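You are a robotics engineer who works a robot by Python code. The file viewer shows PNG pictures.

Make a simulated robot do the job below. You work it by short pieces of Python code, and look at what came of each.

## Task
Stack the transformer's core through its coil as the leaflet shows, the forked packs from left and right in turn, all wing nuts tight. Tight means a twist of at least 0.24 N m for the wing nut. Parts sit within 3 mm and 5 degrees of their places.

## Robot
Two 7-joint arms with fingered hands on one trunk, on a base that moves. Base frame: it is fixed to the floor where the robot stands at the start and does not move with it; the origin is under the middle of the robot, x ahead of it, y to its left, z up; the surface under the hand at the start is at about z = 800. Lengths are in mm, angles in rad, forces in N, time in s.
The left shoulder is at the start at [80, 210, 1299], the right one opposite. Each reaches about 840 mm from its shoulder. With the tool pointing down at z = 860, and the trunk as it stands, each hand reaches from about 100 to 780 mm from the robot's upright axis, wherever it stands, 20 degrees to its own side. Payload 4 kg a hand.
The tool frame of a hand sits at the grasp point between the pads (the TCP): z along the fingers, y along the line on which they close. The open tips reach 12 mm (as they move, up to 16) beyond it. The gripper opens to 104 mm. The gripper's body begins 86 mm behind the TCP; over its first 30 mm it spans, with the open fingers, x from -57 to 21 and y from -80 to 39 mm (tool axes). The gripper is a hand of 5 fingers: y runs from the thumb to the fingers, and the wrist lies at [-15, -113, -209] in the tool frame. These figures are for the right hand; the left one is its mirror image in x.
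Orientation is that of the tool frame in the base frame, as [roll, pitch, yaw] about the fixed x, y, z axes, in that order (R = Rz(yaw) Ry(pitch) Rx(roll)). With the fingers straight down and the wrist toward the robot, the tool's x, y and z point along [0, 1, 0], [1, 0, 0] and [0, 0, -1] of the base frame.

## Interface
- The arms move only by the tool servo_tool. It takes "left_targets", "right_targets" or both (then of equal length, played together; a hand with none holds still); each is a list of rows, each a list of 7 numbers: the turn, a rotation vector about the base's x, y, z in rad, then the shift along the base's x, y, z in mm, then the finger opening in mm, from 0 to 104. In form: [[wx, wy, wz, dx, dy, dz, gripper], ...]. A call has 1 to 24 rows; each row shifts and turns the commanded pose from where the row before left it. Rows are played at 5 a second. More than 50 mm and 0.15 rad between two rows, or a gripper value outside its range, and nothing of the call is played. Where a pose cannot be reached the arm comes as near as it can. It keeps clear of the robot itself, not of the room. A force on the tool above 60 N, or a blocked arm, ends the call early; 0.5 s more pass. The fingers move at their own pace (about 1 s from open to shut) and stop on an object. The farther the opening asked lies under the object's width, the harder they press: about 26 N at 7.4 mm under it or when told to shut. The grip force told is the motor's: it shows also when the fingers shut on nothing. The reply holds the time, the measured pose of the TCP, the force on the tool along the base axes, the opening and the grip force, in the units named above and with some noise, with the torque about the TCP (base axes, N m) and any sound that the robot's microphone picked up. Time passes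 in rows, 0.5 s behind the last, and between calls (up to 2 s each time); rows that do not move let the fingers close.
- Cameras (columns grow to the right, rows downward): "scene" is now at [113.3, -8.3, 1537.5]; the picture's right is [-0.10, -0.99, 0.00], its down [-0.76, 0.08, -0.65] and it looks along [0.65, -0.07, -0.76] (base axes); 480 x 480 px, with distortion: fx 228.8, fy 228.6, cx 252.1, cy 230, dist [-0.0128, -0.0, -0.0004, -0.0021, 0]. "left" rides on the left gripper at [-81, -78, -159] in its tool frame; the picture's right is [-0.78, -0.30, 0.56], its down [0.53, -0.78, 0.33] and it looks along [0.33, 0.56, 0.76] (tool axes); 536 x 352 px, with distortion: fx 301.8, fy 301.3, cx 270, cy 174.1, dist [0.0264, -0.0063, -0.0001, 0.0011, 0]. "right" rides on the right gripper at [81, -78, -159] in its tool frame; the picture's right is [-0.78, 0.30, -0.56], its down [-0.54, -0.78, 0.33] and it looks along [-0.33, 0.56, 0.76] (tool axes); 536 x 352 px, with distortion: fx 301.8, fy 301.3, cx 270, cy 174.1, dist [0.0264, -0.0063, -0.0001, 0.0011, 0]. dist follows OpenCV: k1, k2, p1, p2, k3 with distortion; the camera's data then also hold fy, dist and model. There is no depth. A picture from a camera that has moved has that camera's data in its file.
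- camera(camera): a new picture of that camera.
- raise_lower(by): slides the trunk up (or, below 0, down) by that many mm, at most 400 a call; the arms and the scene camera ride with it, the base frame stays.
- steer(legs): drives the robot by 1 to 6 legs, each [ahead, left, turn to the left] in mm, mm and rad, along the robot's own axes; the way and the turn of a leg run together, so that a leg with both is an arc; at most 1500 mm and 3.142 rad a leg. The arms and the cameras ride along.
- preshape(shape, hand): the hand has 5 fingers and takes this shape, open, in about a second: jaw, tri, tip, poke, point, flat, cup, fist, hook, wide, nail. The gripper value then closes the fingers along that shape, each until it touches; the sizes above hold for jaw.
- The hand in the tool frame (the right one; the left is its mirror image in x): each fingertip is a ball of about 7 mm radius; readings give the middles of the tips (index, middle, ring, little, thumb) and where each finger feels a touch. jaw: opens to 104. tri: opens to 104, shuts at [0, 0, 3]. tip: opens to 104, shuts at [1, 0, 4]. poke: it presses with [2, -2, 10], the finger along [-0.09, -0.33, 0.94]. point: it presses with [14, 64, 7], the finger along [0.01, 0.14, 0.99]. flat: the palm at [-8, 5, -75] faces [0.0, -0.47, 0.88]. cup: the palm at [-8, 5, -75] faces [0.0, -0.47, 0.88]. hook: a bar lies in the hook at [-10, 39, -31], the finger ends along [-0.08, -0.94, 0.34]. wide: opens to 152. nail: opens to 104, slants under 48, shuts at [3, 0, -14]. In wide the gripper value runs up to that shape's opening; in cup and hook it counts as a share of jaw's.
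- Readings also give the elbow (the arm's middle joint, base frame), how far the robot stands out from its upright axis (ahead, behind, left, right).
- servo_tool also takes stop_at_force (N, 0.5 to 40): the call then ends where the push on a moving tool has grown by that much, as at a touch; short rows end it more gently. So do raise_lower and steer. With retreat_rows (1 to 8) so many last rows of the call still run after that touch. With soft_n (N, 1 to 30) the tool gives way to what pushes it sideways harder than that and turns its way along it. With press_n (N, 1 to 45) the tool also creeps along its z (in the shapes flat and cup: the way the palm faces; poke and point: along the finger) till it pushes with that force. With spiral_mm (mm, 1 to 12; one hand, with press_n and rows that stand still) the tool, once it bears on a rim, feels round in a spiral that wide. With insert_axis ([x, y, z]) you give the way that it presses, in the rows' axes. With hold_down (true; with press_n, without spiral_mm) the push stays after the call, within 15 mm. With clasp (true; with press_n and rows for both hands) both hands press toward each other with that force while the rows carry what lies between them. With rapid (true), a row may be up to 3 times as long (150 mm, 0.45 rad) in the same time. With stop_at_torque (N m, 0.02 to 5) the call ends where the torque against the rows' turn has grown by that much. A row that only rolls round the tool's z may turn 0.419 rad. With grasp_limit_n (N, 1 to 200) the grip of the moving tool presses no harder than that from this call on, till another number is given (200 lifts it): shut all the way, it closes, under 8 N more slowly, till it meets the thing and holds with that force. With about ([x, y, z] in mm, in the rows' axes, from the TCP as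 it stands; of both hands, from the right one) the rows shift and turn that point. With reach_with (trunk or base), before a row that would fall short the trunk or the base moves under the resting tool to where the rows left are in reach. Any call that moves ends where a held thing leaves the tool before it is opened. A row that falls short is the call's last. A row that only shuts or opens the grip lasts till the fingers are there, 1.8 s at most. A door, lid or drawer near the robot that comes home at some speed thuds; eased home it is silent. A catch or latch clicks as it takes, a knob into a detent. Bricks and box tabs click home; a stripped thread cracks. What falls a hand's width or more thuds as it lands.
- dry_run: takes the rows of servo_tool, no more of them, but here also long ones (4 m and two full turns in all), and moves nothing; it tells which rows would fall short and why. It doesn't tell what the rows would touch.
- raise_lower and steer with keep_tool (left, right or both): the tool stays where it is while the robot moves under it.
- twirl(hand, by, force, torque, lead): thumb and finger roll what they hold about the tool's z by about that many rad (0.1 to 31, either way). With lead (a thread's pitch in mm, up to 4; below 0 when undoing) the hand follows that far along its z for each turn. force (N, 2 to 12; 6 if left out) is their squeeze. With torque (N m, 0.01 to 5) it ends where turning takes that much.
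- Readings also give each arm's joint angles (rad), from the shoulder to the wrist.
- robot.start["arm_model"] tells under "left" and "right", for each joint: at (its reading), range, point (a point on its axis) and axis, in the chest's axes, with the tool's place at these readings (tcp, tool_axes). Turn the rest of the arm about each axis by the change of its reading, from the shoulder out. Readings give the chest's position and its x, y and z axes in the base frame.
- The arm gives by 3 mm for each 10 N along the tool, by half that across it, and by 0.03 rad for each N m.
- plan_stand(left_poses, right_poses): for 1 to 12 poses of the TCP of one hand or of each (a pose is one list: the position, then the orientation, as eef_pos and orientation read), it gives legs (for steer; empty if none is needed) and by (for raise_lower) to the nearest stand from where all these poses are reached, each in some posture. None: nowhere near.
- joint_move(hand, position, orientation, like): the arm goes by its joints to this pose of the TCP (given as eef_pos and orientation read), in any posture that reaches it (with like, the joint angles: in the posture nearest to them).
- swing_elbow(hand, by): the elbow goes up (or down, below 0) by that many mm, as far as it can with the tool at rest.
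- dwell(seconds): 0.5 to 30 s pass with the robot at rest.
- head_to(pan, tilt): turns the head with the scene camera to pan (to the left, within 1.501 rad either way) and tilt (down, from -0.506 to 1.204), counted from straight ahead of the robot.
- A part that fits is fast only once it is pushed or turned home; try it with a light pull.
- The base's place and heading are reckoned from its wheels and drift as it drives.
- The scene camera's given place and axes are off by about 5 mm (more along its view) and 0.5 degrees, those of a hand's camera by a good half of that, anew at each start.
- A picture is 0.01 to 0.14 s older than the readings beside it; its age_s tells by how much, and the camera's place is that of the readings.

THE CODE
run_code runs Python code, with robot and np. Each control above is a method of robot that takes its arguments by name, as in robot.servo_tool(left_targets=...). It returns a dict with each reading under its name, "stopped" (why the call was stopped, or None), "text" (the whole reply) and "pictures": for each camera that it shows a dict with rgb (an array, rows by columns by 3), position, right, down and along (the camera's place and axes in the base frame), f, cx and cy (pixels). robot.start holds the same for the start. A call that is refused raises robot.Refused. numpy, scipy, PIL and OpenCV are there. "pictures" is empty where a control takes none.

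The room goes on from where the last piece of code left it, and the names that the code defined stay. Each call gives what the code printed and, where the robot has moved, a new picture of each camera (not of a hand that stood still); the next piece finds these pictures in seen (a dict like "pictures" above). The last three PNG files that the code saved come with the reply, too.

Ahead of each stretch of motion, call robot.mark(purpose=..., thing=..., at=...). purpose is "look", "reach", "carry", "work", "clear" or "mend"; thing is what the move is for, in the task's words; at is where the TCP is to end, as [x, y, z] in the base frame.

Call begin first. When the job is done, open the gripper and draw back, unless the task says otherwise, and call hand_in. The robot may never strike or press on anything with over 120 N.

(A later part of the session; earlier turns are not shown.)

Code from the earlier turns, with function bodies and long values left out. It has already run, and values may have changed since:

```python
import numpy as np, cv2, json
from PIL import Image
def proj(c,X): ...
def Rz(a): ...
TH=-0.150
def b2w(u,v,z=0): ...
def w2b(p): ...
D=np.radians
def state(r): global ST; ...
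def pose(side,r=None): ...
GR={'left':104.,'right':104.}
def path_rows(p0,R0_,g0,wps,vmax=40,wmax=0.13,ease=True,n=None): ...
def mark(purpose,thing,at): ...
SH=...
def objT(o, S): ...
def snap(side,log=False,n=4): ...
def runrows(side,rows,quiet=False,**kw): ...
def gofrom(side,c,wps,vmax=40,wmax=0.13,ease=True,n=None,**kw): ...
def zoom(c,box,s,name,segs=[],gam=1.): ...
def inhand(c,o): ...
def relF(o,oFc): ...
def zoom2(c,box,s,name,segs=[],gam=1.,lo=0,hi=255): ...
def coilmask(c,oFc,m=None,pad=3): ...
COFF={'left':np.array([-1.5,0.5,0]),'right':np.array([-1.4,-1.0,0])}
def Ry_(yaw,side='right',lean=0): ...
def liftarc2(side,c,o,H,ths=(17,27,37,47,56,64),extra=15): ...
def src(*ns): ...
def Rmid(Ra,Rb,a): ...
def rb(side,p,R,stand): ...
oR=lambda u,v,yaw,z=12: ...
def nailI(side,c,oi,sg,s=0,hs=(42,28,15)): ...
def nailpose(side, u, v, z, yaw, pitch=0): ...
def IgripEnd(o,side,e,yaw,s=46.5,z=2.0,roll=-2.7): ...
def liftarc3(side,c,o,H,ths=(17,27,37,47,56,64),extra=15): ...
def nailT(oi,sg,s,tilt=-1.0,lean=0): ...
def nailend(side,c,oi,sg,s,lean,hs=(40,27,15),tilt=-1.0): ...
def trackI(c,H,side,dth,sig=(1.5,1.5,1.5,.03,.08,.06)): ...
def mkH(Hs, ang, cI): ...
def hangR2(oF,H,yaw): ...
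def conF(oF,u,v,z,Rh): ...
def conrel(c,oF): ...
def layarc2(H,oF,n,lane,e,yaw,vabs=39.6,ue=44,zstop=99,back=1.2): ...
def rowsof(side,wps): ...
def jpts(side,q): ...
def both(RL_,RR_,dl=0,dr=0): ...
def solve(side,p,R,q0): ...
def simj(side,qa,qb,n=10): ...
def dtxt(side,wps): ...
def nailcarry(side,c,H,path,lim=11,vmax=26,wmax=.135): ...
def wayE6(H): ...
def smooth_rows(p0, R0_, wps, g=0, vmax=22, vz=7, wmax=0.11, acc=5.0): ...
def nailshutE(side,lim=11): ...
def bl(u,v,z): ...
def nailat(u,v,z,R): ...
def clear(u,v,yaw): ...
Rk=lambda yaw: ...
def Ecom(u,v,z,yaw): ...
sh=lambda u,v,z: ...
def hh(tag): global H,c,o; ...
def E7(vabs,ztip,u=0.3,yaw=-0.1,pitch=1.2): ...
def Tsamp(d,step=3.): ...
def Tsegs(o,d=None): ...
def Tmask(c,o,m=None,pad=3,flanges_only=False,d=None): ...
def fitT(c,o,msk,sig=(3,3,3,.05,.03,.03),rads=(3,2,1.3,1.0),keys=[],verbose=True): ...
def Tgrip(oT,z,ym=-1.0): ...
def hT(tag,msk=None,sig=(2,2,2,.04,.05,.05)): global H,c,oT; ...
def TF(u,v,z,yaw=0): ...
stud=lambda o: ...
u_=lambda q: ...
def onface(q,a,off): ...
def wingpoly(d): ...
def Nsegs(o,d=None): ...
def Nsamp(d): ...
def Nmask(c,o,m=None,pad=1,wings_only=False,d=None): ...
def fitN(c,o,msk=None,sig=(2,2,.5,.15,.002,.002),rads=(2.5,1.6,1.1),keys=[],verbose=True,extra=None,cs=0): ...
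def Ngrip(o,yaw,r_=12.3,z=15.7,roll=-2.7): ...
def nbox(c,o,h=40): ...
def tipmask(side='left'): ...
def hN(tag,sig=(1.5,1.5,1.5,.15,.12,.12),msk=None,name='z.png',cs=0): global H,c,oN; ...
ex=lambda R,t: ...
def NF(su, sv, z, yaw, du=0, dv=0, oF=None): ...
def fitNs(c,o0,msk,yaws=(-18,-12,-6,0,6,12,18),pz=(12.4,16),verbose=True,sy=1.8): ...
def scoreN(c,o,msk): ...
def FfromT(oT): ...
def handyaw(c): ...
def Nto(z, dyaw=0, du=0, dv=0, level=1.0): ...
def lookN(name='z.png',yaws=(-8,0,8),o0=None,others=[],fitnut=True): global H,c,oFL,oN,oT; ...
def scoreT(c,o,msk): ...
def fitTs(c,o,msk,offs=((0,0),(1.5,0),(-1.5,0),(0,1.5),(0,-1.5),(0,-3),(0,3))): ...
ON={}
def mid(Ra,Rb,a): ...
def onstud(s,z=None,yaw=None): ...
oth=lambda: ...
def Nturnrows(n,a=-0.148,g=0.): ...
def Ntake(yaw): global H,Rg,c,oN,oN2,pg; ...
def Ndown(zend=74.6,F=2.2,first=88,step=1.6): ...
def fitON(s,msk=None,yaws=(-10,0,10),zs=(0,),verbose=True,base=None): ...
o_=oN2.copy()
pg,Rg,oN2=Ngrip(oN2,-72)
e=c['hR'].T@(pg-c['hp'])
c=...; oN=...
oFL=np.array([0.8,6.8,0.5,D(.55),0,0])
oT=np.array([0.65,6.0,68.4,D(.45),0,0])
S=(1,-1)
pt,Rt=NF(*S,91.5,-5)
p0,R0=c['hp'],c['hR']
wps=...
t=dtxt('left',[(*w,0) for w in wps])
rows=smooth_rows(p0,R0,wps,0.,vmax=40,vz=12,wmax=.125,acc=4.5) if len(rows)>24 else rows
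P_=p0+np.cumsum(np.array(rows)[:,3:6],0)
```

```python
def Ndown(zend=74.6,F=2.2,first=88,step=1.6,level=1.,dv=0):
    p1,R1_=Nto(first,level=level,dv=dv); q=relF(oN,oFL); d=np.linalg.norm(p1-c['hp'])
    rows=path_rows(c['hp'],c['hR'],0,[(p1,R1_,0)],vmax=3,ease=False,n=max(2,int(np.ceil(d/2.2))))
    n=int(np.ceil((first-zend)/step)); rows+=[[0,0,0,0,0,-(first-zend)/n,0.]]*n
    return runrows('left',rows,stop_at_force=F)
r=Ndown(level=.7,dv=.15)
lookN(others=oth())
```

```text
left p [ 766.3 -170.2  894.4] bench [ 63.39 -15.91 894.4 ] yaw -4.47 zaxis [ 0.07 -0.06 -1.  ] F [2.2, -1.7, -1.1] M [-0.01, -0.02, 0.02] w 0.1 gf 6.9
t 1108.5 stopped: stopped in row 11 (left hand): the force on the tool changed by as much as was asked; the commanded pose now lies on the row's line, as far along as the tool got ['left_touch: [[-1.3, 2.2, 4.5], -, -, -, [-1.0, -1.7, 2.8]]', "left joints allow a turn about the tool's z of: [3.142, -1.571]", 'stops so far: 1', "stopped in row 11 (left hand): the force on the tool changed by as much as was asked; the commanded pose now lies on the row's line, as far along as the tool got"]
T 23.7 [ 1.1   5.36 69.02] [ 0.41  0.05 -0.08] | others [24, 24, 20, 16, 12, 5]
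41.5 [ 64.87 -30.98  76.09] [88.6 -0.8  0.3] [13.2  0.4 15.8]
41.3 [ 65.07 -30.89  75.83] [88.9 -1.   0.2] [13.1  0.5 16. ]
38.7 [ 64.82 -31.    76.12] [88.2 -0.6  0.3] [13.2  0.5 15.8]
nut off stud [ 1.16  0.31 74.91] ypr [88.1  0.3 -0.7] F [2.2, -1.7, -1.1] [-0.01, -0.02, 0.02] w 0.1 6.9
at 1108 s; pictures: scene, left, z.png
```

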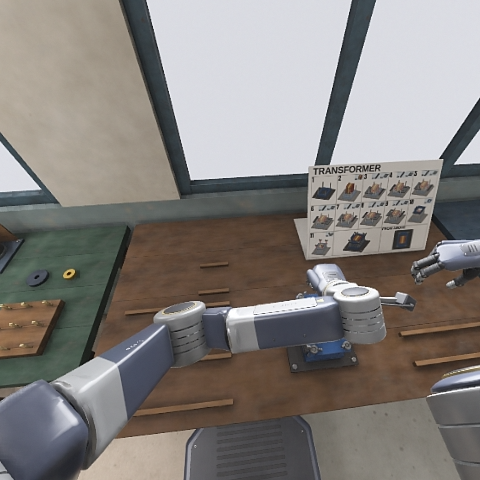

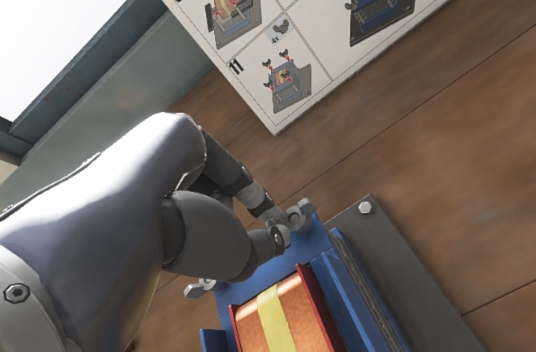

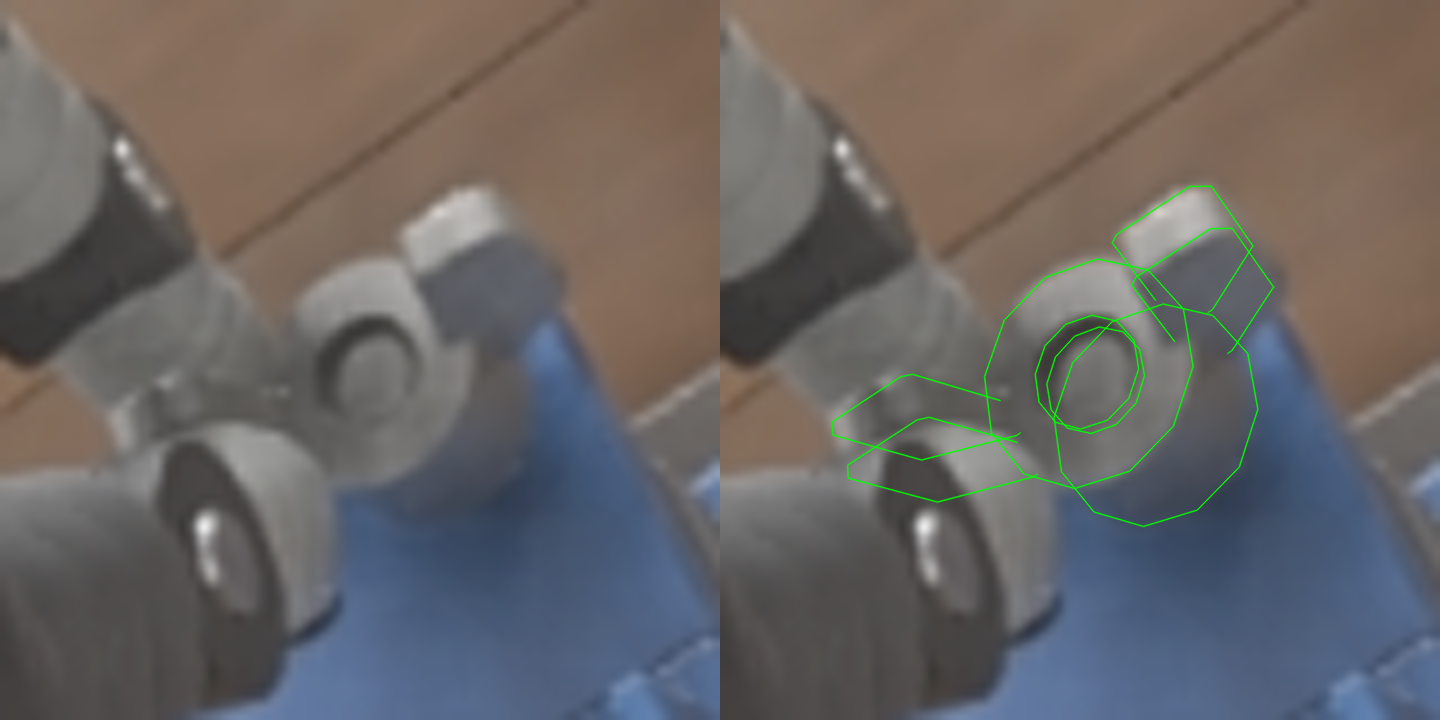

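```python
rows,pp=Nturnrows(11); t=robot.dry_run(left_targets=rows)['text']; print(t[:100])
if t.startswith('every row'):
    mark('work','wing nut',pp)
    r=runrows('left',rows,stop_at_torque=0.15)
    lookN(others=oth())
    ON[S]=[75.5,-5.]
    x,q,_=fitON(S,tipmask()); zoom(c,(0,0,536,352),2,'l.png',Tsegs(oT)+stud(oFL)+Nsegs(x)+sum([Nsegs(o_) for o_ in oth()],[]),gam=.8)
```

```text
every row is in reach
left fingertips at the last pose, as now bent (base frame): [[777.0, -193.0, 8
left p [ 778.4 -186.3  895.4] bench [ 77.76 -30.02 895.4 ] yaw -97.98 zaxis [-0.07 -0.07 -0.99] F [-3.1, 0.6, -1.3] M [0.03, -0.02, 0.02] w 0.1 gf 6.5
t 1111.1 stopped: None ['left_touch: [[-1.6, 1.7, 4.2], -, -, -, [-1.5, -3.5, 3.3]]', "left joints allow a turn about the tool's z of: [1.047, -2.793]", 'stops so far: 1']
T 61.3 [-0.29  6.51 68.88] [0.44 0.16 0.04] | others [61, 61, 47, 37, 37, 36]
40.9 [ 62.88 -31.44  75.58] [ 1.4 -0.7 -0.7] [14.4 -0.6 16. ]
40.8 [ 62.85 -31.39  75.63] [ 1.2 -0.6 -0.6] [14.4 -0.5 16. ]
40.8 [ 62.85 -31.39  75.63] [ 1.2 -0.6 -0.6] [14.4 -0.5 16. ]
nut off stud [ 0.5  -1.32 74.75] ypr [ 0.9 -0.7 -0.8] F [-3.1, 0.6, -1.3] [0.03, -0.02, 0.02] w 0.1 6.5
(1, -1) score 42.0 off [-0.04 -0.21 76.22] yaw -0.4
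at 1111 s; pictures: scene, left, z.png, l.png
```

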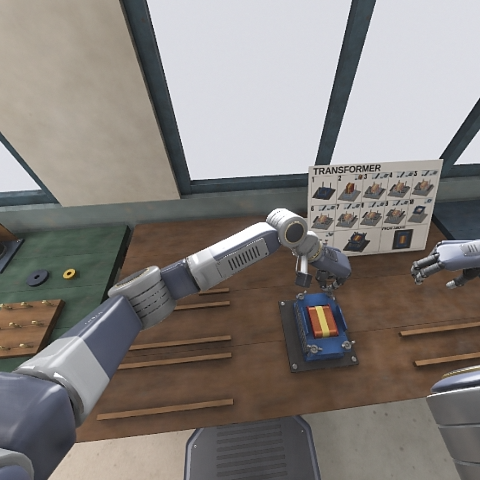

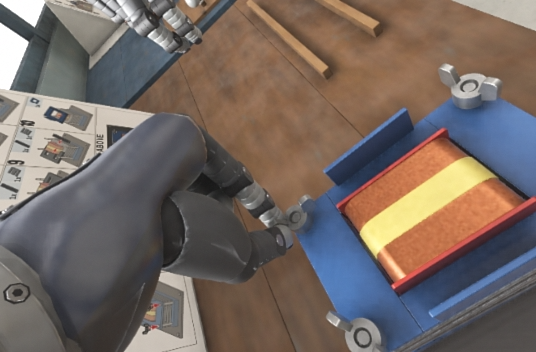

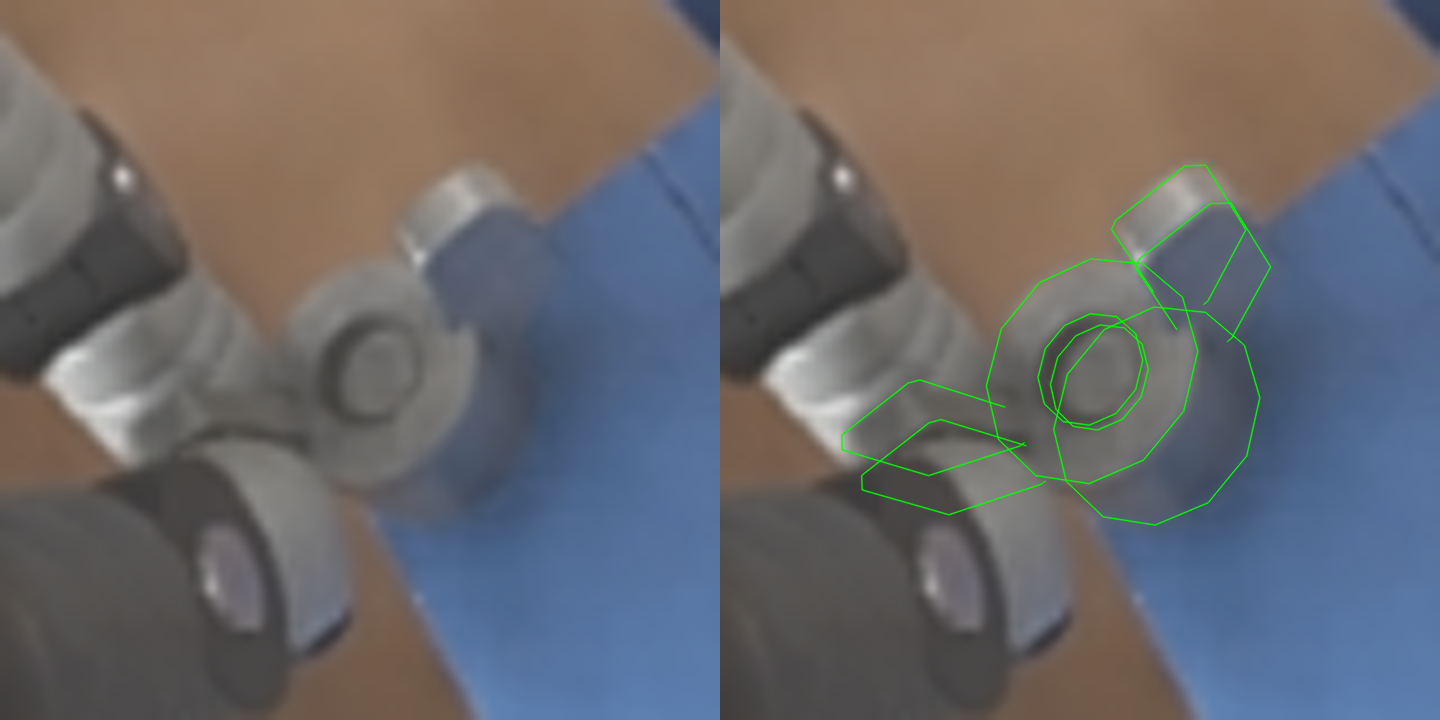

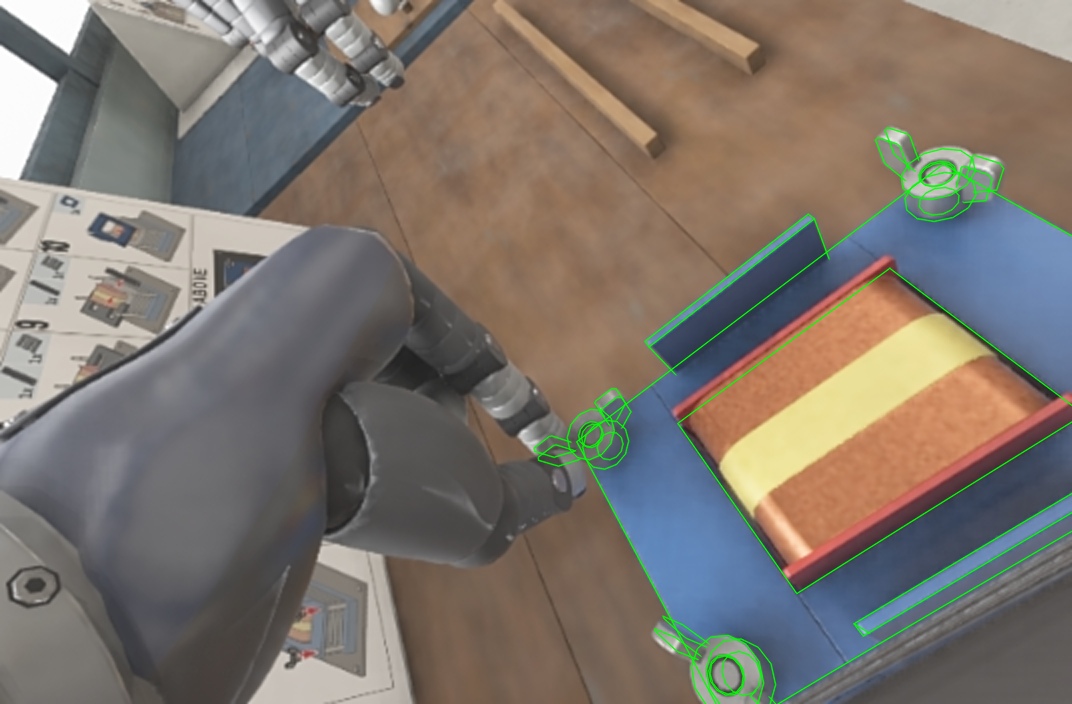

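```python
ON[S]=[75.7,-0.5]
p0,R0=pose('left'); Rk=Ry_(-95,'left'); 
RF,tF=objT(oFL,SH); ph=RF@np.array([62.15+4,-38-14,118])+tF; print(w2b(ph))
mark('clear','wing nut',ph)
rows=[[0,0,0,0,0,0,14.]]+smooth_rows(p0,R0,[(p0+[0,0,16],mid(R0,Rk,.5)),(ph,Rk)],14.,vmax=12,vz=10,acc=5.)
r=runrows('left',rows)
r=state(robot.preshape(shape='poke',hand='left')); print(r['text'])
```

```text
[ 66.54 -44.2  918.79]
left p [ 766.4 -198.3  919.4] bench [ 67.69 -43.68 919.4 ] yaw -94.7 zaxis [ 0.    0.01 -1.  ] F [0.3, 0.6, 0.8] M [0.03, 0.02, 0.04] w 15.7 gf 0.0
t 1113.9 stopped: None ["left joints allow a turn about the tool's z of: [1.047, -2.618]", 'stops so far: 1']
clock: 1115.5
left_eef_pos: [766.8, -197.9, 919.2]
left_orientation: [-3.136, 0.0, -0.234]
left_ft_force: [0.1, 0.3, 0.4]
left_moment: [-0.03, 0.0, -0.02]
left_gripper_width: 0.0
left_gripper_force: 0.0
left_shape: poke
left_fingertips: [[-2.4, 4.9, 3.7], [8.5, -4.3, -42.4], [24.7, -6.9, -51.9], [37.4, -10.2, -55.7], [-11.2, 2.2, -38.8]]
left_joint angles: [-0.319, 1.07, -1.105, 1.178, 1.147, -1.148, -0.38]
left_elbow: [784.7, 200.4, 1060.7]
right_eef_pos: [712.6, -428.0, 934.6]
right_orientation: [-3.141, -0.005, 2.639]
right_ft_force: [0.3, 0.9, -0.2]
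right_moment: [0.0, -0.01, 0.0]
right_gripper_width: 60.0
right_gripper_force: 0.0
right_shape: tri
right_fingertips: [[8.1, 37.2, 4.6], [-9.4, 37.3, 4.3], [-24.5, -6.0, -54.4], [-36.6, -7.2, -61.9], [0.0, -37.5, 3.2]]
right_joint angles: [-1.532, -1.121, 1.953, 1.262, 1.672, -1.798, -1.557]
right_elbow: [423.8, -374.5, 1077.6]
trunk travel left (down, up): [-589.0, 251.0]
robot x, y, heading: [438.8, 104.9, -0.141]
stands out: [438.0, 270.0, 289.0, 659.0]
chest position: [440.2, 101.2, 1217.5]
chest axes: [[0.9904, -0.1381, -0.0021], [0.1381, 0.9904, 0.0021], [0.0018, -0.0023, 1.0]]
head pan, tilt: [-0.105, 0.86]
stops so far: 1
at 1115 s; pictures: scene, left
```

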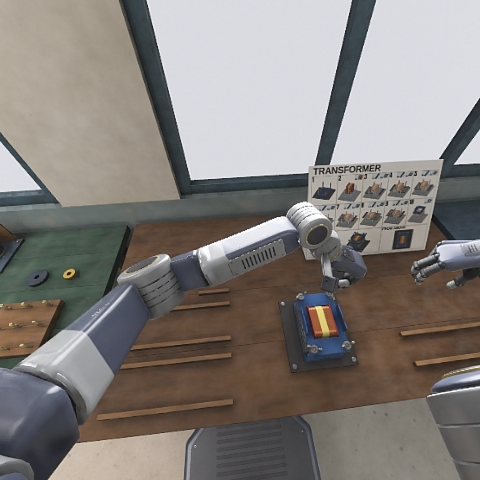

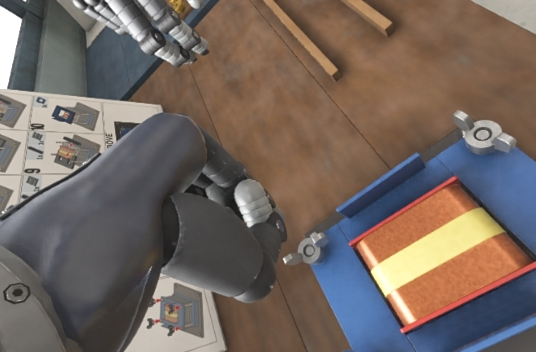

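```python
GR['left']=0.
cr=snap('right',n=8); Image.fromarray(cr['rgb'].astype(np.uint8)).resize((1072,704),Image.BICUBIC).save('r.png')
print(COFF); c=snap('left',n=8)
PB=np.array([-2.4,4.9,3.7])
print(proj(cr,c['hp']+c['hR']@PB),proj(cr,objT(onstud(S),SH)[1]))
zoom(c,(200,150,350,290),6,'z.png',[],gam=.7)
```

```text
{'left': array([-1.5,  0.5,  0. ]), 'right': array([-1.4, -1. ,  0. ])}
[271.08  10.05] [249.98  21.31]
at 1115 s; pictures: r.png, z.png
```

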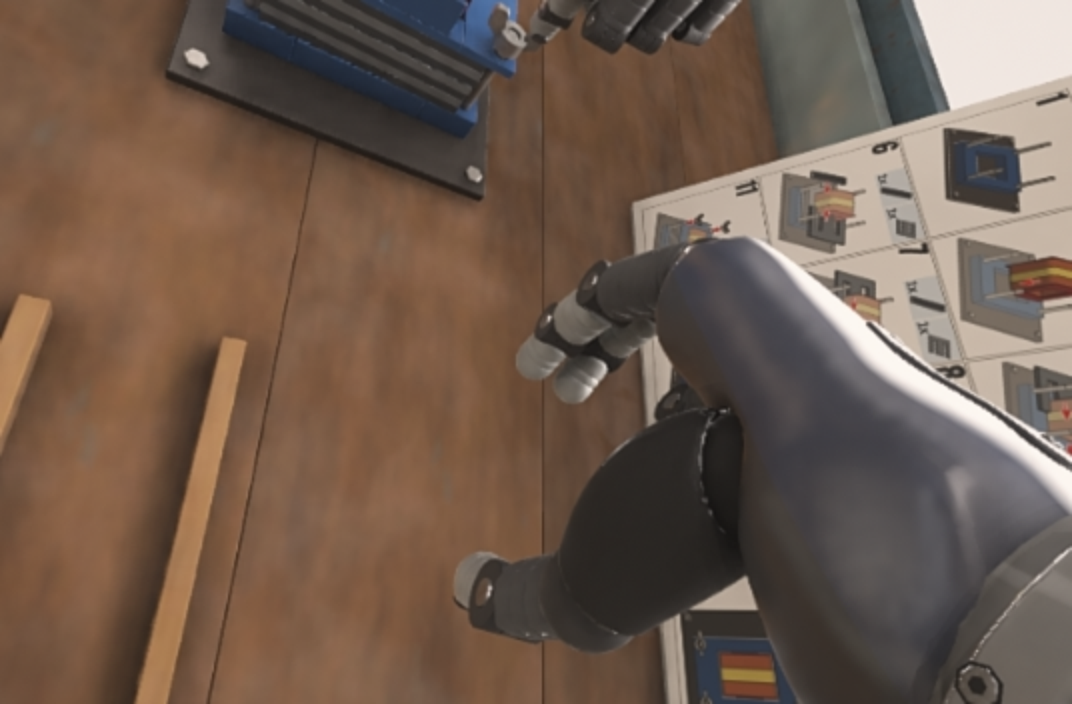

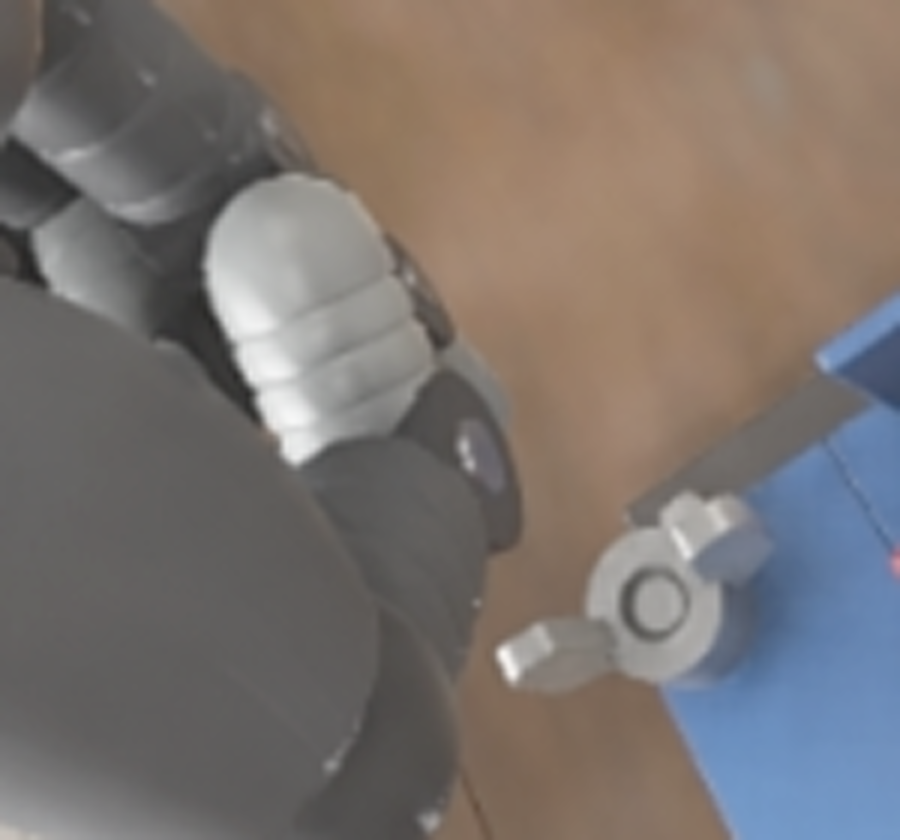

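```python
def ballsegs(cc,p,r=7):
    d=p-cc['position']; d/=np.linalg.norm(d); a=np.cross(d,[0,0,1.]); a/=np.linalg.norm(a); b=np.cross(d,a); P=[p+r*(a*np.cos(t)+b*np.sin(t)) for t in np.linspace(0,2*np.pi,17)]
    return [(P[i],P[i+1]) for i in range(16)]
cr=snap('right',n=16)
pb=c['hp']+c['hR']@(PB+COFF['left'])
zoom2(cr,(230,0,310,50),9,'r.png',ballsegs(cr,pb)+Nsegs(onstud(S)),gam=.7)
zoom2(c,(240,170,330,270),8,'z.png',ballsegs(c,pb)+Nsegs(onstud(S)),gam=.7)
```

```text
at 1115 s; pictures: r.png, z.png
```

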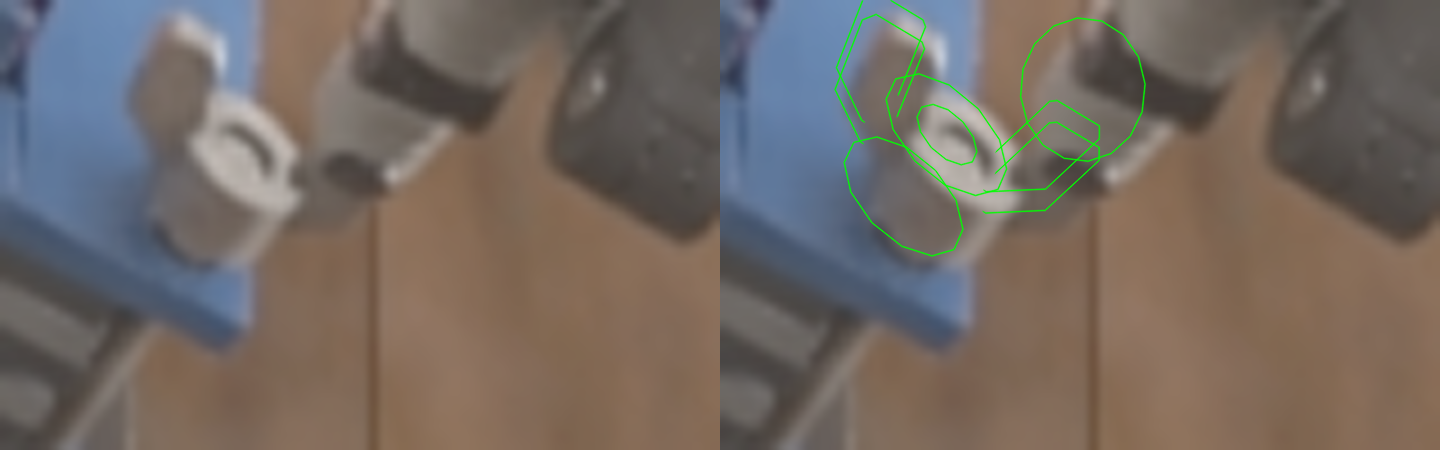

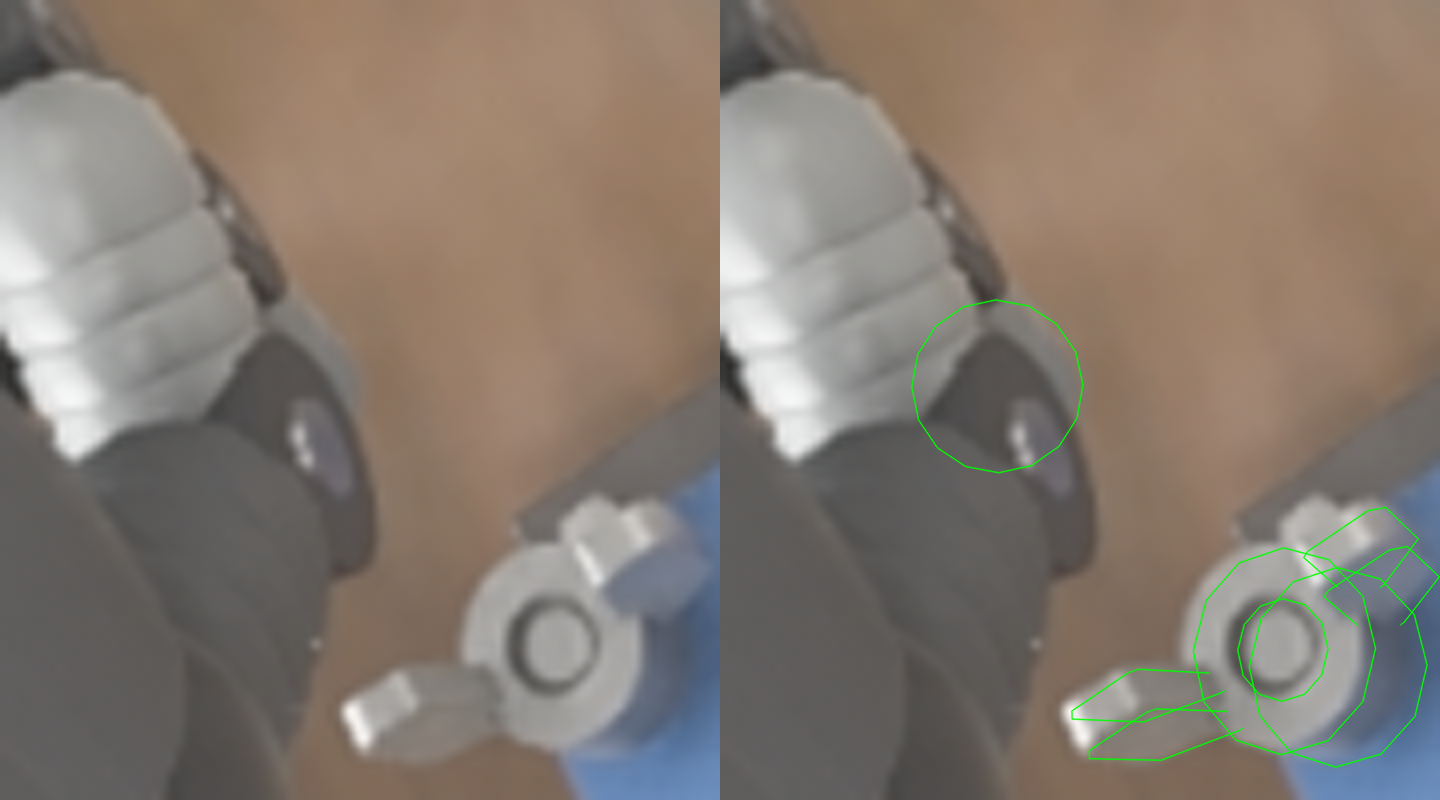

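```python
BALL=PB+COFF['left']
def pokemask():
    m=np.zeros((352,536),np.uint8); cv2.fillPoly(m,[np.array([(0,205),(60,165),(150,108),(195,108),(240,160),(270,190),(292,225),(284,290),(255,308),(160,285),(130,352),(0,352)],np.int32)],1); return m
def lookP(name='z.png',yaws=(-10,0,10),others=True,big=False):
    global c,oT,oFL
    c=snap('left',n=12); m0=pokemask()
    for s in ON:
        for a in (0,60,120): m0=Nmask(c,onstud(s,yaw=ON[s][1]+(a if s==S else 0)),m0,pad=4)
    oT=fitTs(c,oT,coilmask(c,oFL,m0,pad=1)); oFL=FfromT(oT)
    RF,tF=objT(oFL,SH); b=RF.T@(c['hp']+c['hR']@BALL-tF)-[S[0]*62.15,S[1]*38,0]
    print('ball rho',np.hypot(*b[:2]).round(2),'angle',np.degrees(np.arctan2(b[1],b[0])).round(1),'z',b[2].round(2),'F',ST['left_ft_force'],ST['left_moment'],'tip',ST['left_fingertips'][0],ST.get('left_touch'))
    return b
def ballpose(s,rho,ang,z,R):
    RF,tF=objT(oFL,SH); return RF@np.array([s[0]*62.15+rho*np.cos(D(ang)),s[1]*38+rho*np.sin(D(ang)),z])+tF-R@BALL
def ptrows(P,R=None):
    rows=[]; pp=c['hp']
    for p in P: rows.append([0.,0.,0.,*map(float,p-pp),0.]); pp=p
    return rows
b=lookP(); x,q,_=fitON(S,pokemask())
R_=c['hR']; a0=np.degrees(np.arctan2(b[1],b[0]))
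P=[ballpose(S,17,a0,104,R_),ballpose(S,17,a0-3,95,R_),ballpose(S,17,a0-15,91.3,R_)]+[ballpose(S,17,a0-15-30*i,91.3-1.25*30*i/360,R_) for i in range(1,22)]
rows=ptrows(P); t=robot.dry_run(left_targets=rows)['text']; print(t[:60],a0-15-30*21)
if t.startswith('every'):
    mark('work','wing nut',P[-1])
    r=runrows('left',rows,stop_at_force=8)
    b=lookP(); cr=snap('right',n=12)
    zoom(c,(230,160,350,280),6,'z.png',[],gam=.7); zoom(cr,(220,0,300,50),9,'r.png',[],gam=.7)
```

```text
T 53.2 [ 0.25  5.57 68.26] [ 0.56 -0.09 -0.04] | others [53, 53, 53, 30, 30, 30]
ball rho 20.55 angle -87.7 z 114.62 F [0.1, 0.3, 0.4] [-0.03, 0.0, -0.02] tip [-2.4, 4.9, 3.7] None
(1, -1) score 47.7 off [ 0.07 -0.19 76.15] yaw 0.1
every row is in reach
left fingertips at the last pose, as n -732.6565103556982
left p [ 784.2 -185.7  893.4] bench [ 83.4  -28.56 893.4 ] yaw -94.76 zaxis [ 0.    0.01 -1.  ] F [-0.6, 0.8, 0.4] M [0.03, -0.04, -0.04] w 0.0 gf 0.1
t 1124.3 stopped: None ["left joints allow a turn about the tool's z of: [1.047, -2.618]", 'stops so far: 1']
T 55.8 [-0.02  5.94 68.48] [ 0.59  0.08 -0.1 ] | others [55, 55, 50, 42, 35, 31]
ball rho 16.86 angle -13.9 z 89.56 F [-0.6, 0.8, 0.4] [0.03, -0.04, -0.04] tip [-2.1, 0.1, 2.6] None
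at 1124 s; pictures: scene, left, z.png, r.png
```

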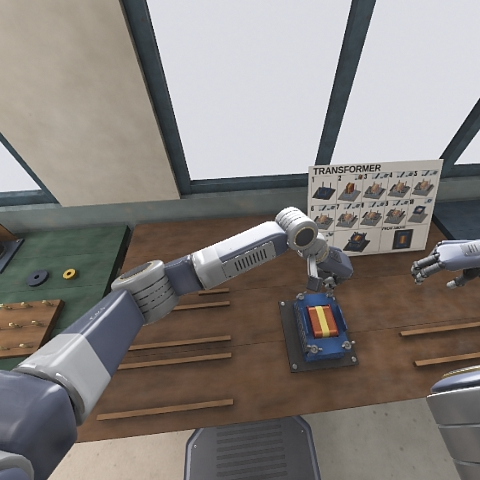

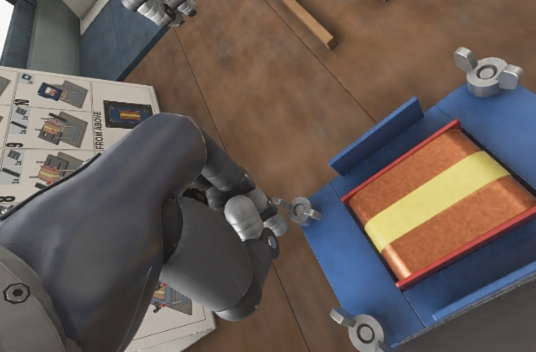

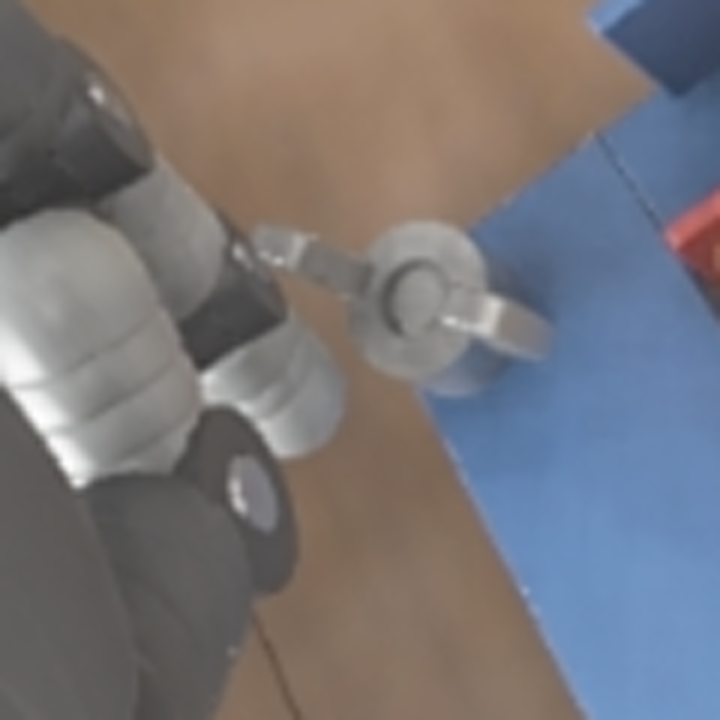

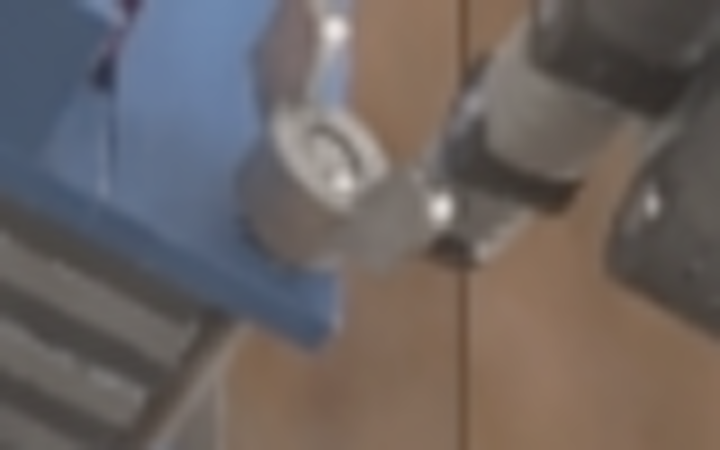

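```python
def pokemask():
    m=np.zeros((352,536),np.uint8); cv2.fillPoly(m,[np.array([(0,205),(60,165),(150,108),(195,108),(240,160),(262,188),(280,208),(290,226),(282,240),(282,262),(262,312),(225,322),(160,290),(130,352),(0,352)],np.int32)],1); return m
x,q,_=fitON(S,pokemask(),yaws=range(-90,90,12),zs=(0,-1.5))
print(ST['left_fingertips'])
PB=np.array([-2.1,0.1,2.6]); pb=c['hp']+c['hR']@(PB+COFF['left'])
zoom2(c,(250,175,335,250),8,'z.png',ballsegs(c,pb)+Nsegs(x)+stud(oFL),gam=.7)
for s in [(-1,-1),(1,1)]: fitON(s,pokemask())
```

```text
(1, -1) score 47.6 off [-0.   -0.42 75.2 ] yaw -52.0
[[-2.1, 0.1, 2.6], [8.0, -4.1, -46.8], [24.8, -7.1, -54.9], [37.4, -9.4, -61.2], [-5.6, -3.4, -40.7]]
(-1, -1) score 51.9 off [-0.73  0.21 76.2 ] yaw -78.6
(1, 1) score 49.3 off [ 0.05  0.17 76.21] yaw -63.3
at 1124 s; pictures: z.png
```

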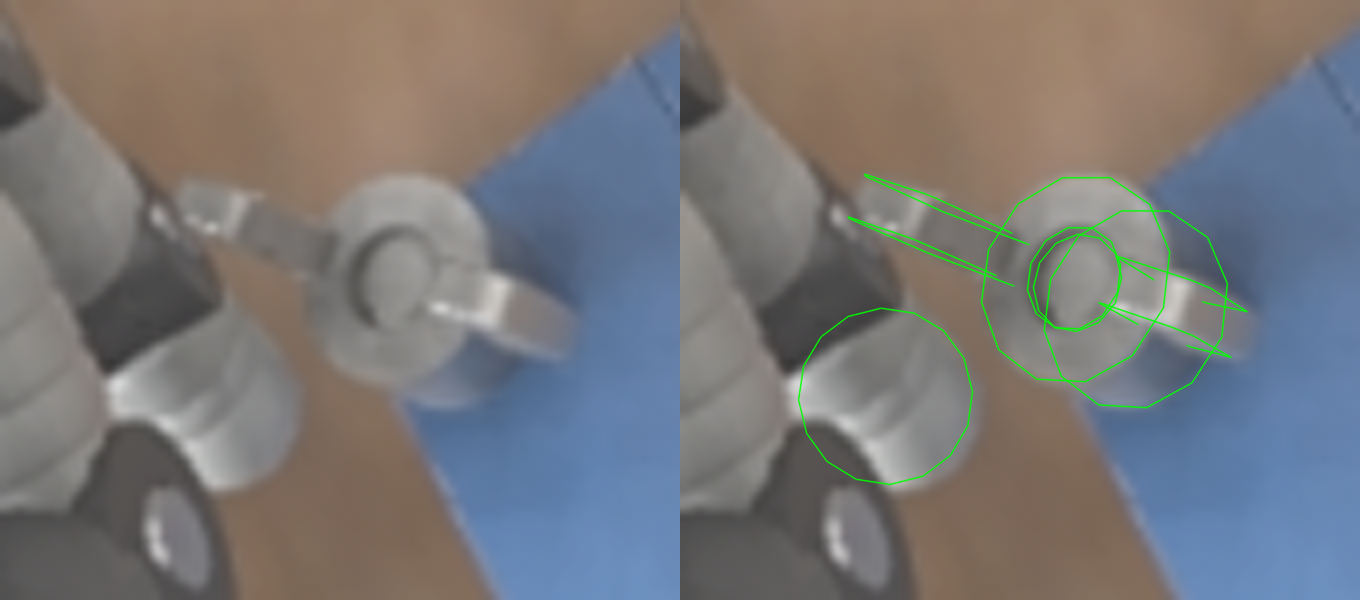

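```python
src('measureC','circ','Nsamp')
c=snap('left',n=24)
ims=[]
for s in [S,(-1,-1),(1,1)]:
    if s==S: ON[S]=[75.2,-52.]
    x,q,_=fitON(s,pokemask()); u=proj(c,objT(x,SH)[1]+[0,0,10.5]); bx=(int(u[0])-20,min(int(u[1])-20,312),int(u[0])+20,min(int(u[1])+20,352))
    a=np.array(c['rgb'],float)[bx[1]:bx[3],bx[0]:bx[2]]; a=np.clip((a-40)/170,0,1)*255
    ims.append(cv2.resize(a.astype(np.uint8),(480,480),interpolation=cv2.INTER_CUBIC))
Image.fromarray(np.hstack(ims)).save('z.png')
```

```text
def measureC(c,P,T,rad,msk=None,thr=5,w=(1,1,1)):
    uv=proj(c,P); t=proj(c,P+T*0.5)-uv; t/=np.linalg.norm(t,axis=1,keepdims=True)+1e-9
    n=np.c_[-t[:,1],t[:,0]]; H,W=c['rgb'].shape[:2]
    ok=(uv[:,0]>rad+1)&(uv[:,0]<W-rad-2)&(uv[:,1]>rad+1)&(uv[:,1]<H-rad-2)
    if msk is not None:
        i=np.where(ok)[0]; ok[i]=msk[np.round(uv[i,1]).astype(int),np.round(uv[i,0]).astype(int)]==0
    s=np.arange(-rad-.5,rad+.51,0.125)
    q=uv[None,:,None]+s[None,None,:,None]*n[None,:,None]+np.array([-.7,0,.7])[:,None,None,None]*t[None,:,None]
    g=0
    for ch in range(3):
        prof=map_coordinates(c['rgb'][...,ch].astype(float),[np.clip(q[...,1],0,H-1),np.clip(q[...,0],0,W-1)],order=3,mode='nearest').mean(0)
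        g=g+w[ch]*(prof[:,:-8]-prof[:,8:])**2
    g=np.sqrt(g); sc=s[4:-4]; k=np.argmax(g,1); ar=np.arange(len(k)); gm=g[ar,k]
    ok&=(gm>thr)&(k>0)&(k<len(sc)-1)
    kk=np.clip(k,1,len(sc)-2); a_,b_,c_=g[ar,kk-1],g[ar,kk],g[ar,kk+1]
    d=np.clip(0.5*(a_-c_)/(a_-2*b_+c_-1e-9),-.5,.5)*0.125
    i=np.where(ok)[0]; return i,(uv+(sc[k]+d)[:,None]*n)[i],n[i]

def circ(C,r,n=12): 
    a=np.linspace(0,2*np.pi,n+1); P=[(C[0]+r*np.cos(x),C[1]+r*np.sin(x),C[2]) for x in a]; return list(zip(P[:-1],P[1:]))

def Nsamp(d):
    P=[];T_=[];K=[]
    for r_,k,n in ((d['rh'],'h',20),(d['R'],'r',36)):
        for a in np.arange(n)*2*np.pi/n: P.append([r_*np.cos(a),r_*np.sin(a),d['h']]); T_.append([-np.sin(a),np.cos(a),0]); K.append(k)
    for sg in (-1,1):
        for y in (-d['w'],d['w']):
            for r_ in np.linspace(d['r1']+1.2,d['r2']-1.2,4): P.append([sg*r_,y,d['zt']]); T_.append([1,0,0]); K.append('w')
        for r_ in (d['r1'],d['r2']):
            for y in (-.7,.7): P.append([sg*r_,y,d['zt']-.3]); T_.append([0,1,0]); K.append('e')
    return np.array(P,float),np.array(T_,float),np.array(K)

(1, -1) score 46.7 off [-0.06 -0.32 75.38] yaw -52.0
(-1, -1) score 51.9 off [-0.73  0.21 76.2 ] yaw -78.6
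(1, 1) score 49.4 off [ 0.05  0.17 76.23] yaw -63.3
at 1124 s; pictures: z.png
```

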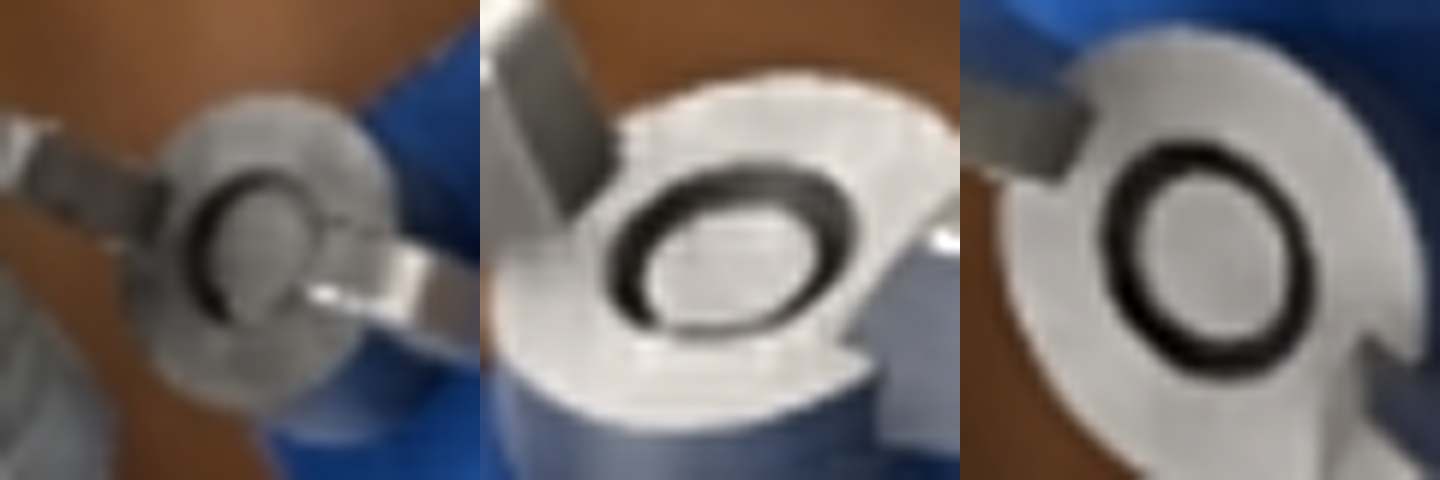

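```python
BALL=np.array([-2.1,-0.2,2.9])+COFF['left']+[-0.3,-0.3,0]
b=lookP(); R_=c['hR']; a0=np.degrees(np.arctan2(b[1],b[0]))
P=[ballpose(S,16.5,a0-30*i,90.5-1.25*30*i/360,R_) for i in range(1,11)]
mark('work','wing nut',P[-1])
r=runrows('left',ptrows(P),stop_at_force=7)
b=lookP(); x,q,_=fitON(S,pokemask(),yaws=range(-90,90,12),zs=(0,-1.5)); ON[S]=[q[2],q[3]]
pb=c['hp']+c['hR']@BALL
zoom2(c,nbox(c,x,45),8,'z.png',ballsegs(c,pb)+Nsegs(x)+stud(oFL),gam=.7)
cr=snap('right',n=12); zoom(cr,(220,0,300,50),9,'r.png',[],gam=.7)
```

```text
T 55.6 [-0.05  5.97 68.55] [ 0.57  0.12 -0.09] | others [55, 55, 55, 51, 35, 31]
ball rho 16.96 angle 4.5 z 90.37 F [-0.6, 0.8, 0.4] [0.03, -0.04, -0.04] tip [-2.1, 0.1, 2.6] None
left p [ 775.7 -167.8  892.3] bench [ 72.32 -12.13 892.3 ] yaw -94.76 zaxis [ 0.    0.01 -1.  ] F [-2.2, 1.2, 0.8] M [0.0, -0.01, -0.04] w 0.0 gf 0.1
t 1128.2 stopped: None ['left_touch: [[1.1, 5.7, -4.6], -, -, -, -]', "left joints allow a turn about the tool's z of: [1.222, -2.793]", 'stops so far: 1']
T 60.8 [-0.62  6.23 68.36] [ 0.59  0.12 -0.22] | others [61, 61, 61, 46, 41, 39]
ball rho 18.03 angle 70.1 z 87.98 F [-2.2, 1.2, 0.8] [0.0, -0.01, -0.04] tip [-3.4, -2.1, 2.0] [[1.1, 5.7, -4.6], None, None, None, None]
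(1, -1) score 34.3 off [ 0.14 -0.13 74.46] yaw -138.5
at 1128 s; pictures: scene, left, z.png, r.png
```

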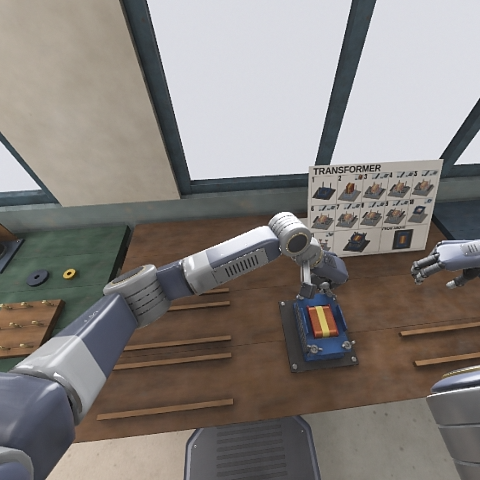

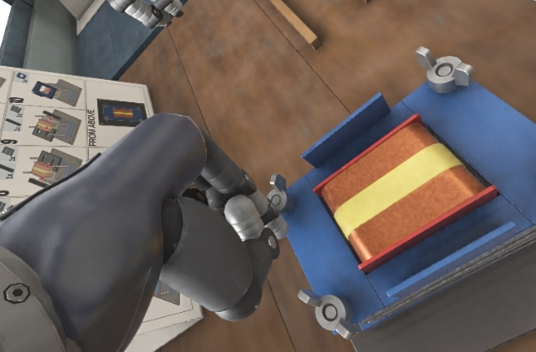

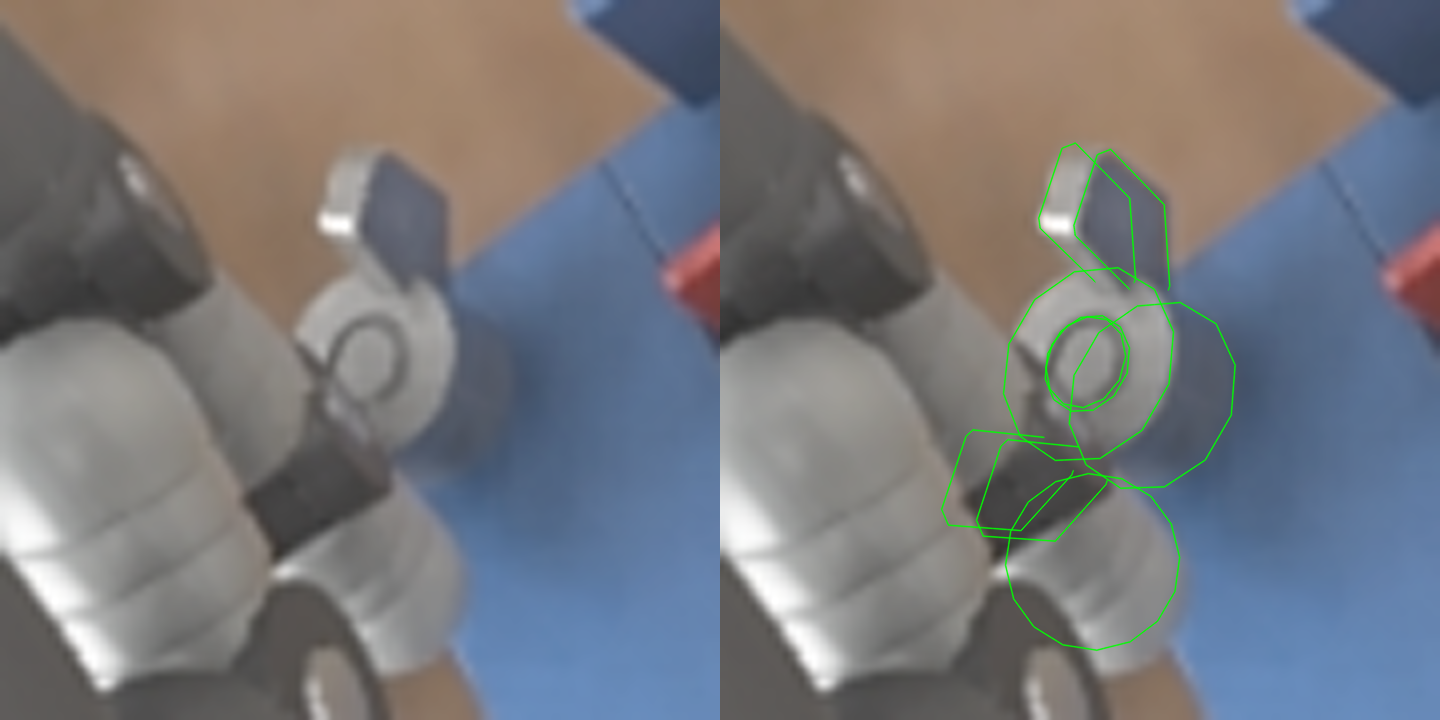

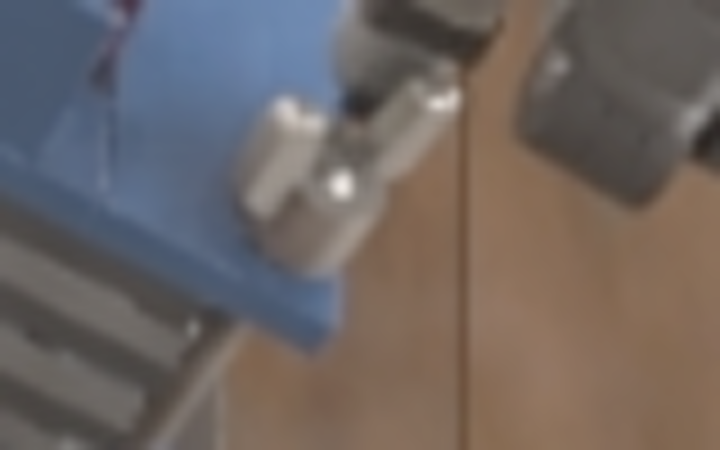

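```python
def crank(a0,total,z0,rho=16.2,F=7.5,step=30,pre=[]):
    n=int(round(total/step)); R_=c['hR']
    P=pre+[ballpose(S,rho,a0-step*i,z0+15-1.25*step*i/360,R_) for i in range(1,n+1)]
    mark('work','wing nut',P[-1]); return runrows('left',ptrows(P),stop_at_force=F)
def after(zs=(0,-1,-2)):
    global b,x,q
    b=lookP(); x,q,_=fitON(S,pokemask(),yaws=range(-90,90,12),zs=zs); ON[S]=[q[2],q[3]]
    pb=c['hp']+c['hR']@(np.array(ST['left_fingertips'][0])+COFF['left'])
    zoom2(c,nbox(c,x,45),8,'z.png',ballsegs(c,pb)+Nsegs(x)+stud(oFL),gam=.7)
r=crank(70.1,660,74.5)
after()
cr=snap('right',n=12); zoom(cr,(220,0,300,50),9,'r.png',[],gam=.7)
```

```text
left p [ 759.5 -172.   891.2] bench [ 56.93 -18.7  891.2 ] yaw -94.76 zaxis [ 0.    0.01 -1.  ] F [0.3, 0.6, -0.1] M [-0.02, 0.01, 0.03] w 0.0 gf 0.0
t 1136.2 stopped: None ["left joints allow a turn about the tool's z of: [1.396, -2.967]", 'stops so far: 1']
T 60.7 [ 0.42  5.08 68.96] [ 0.56  0.12 -0.26] | others [50, 49, 48, 41, 41, 37]
ball rho 14.11 angle 129.7 z 87.74 F [0.3, 0.6, -0.1] [-0.02, 0.01, 0.03] tip [-2.2, -0.4, 2.7] None
(1, -1) score 0.0 off [ 0.    0.   74.46] yaw 131.5
at 1136 s; pictures: scene, left, z.png, r.png
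```

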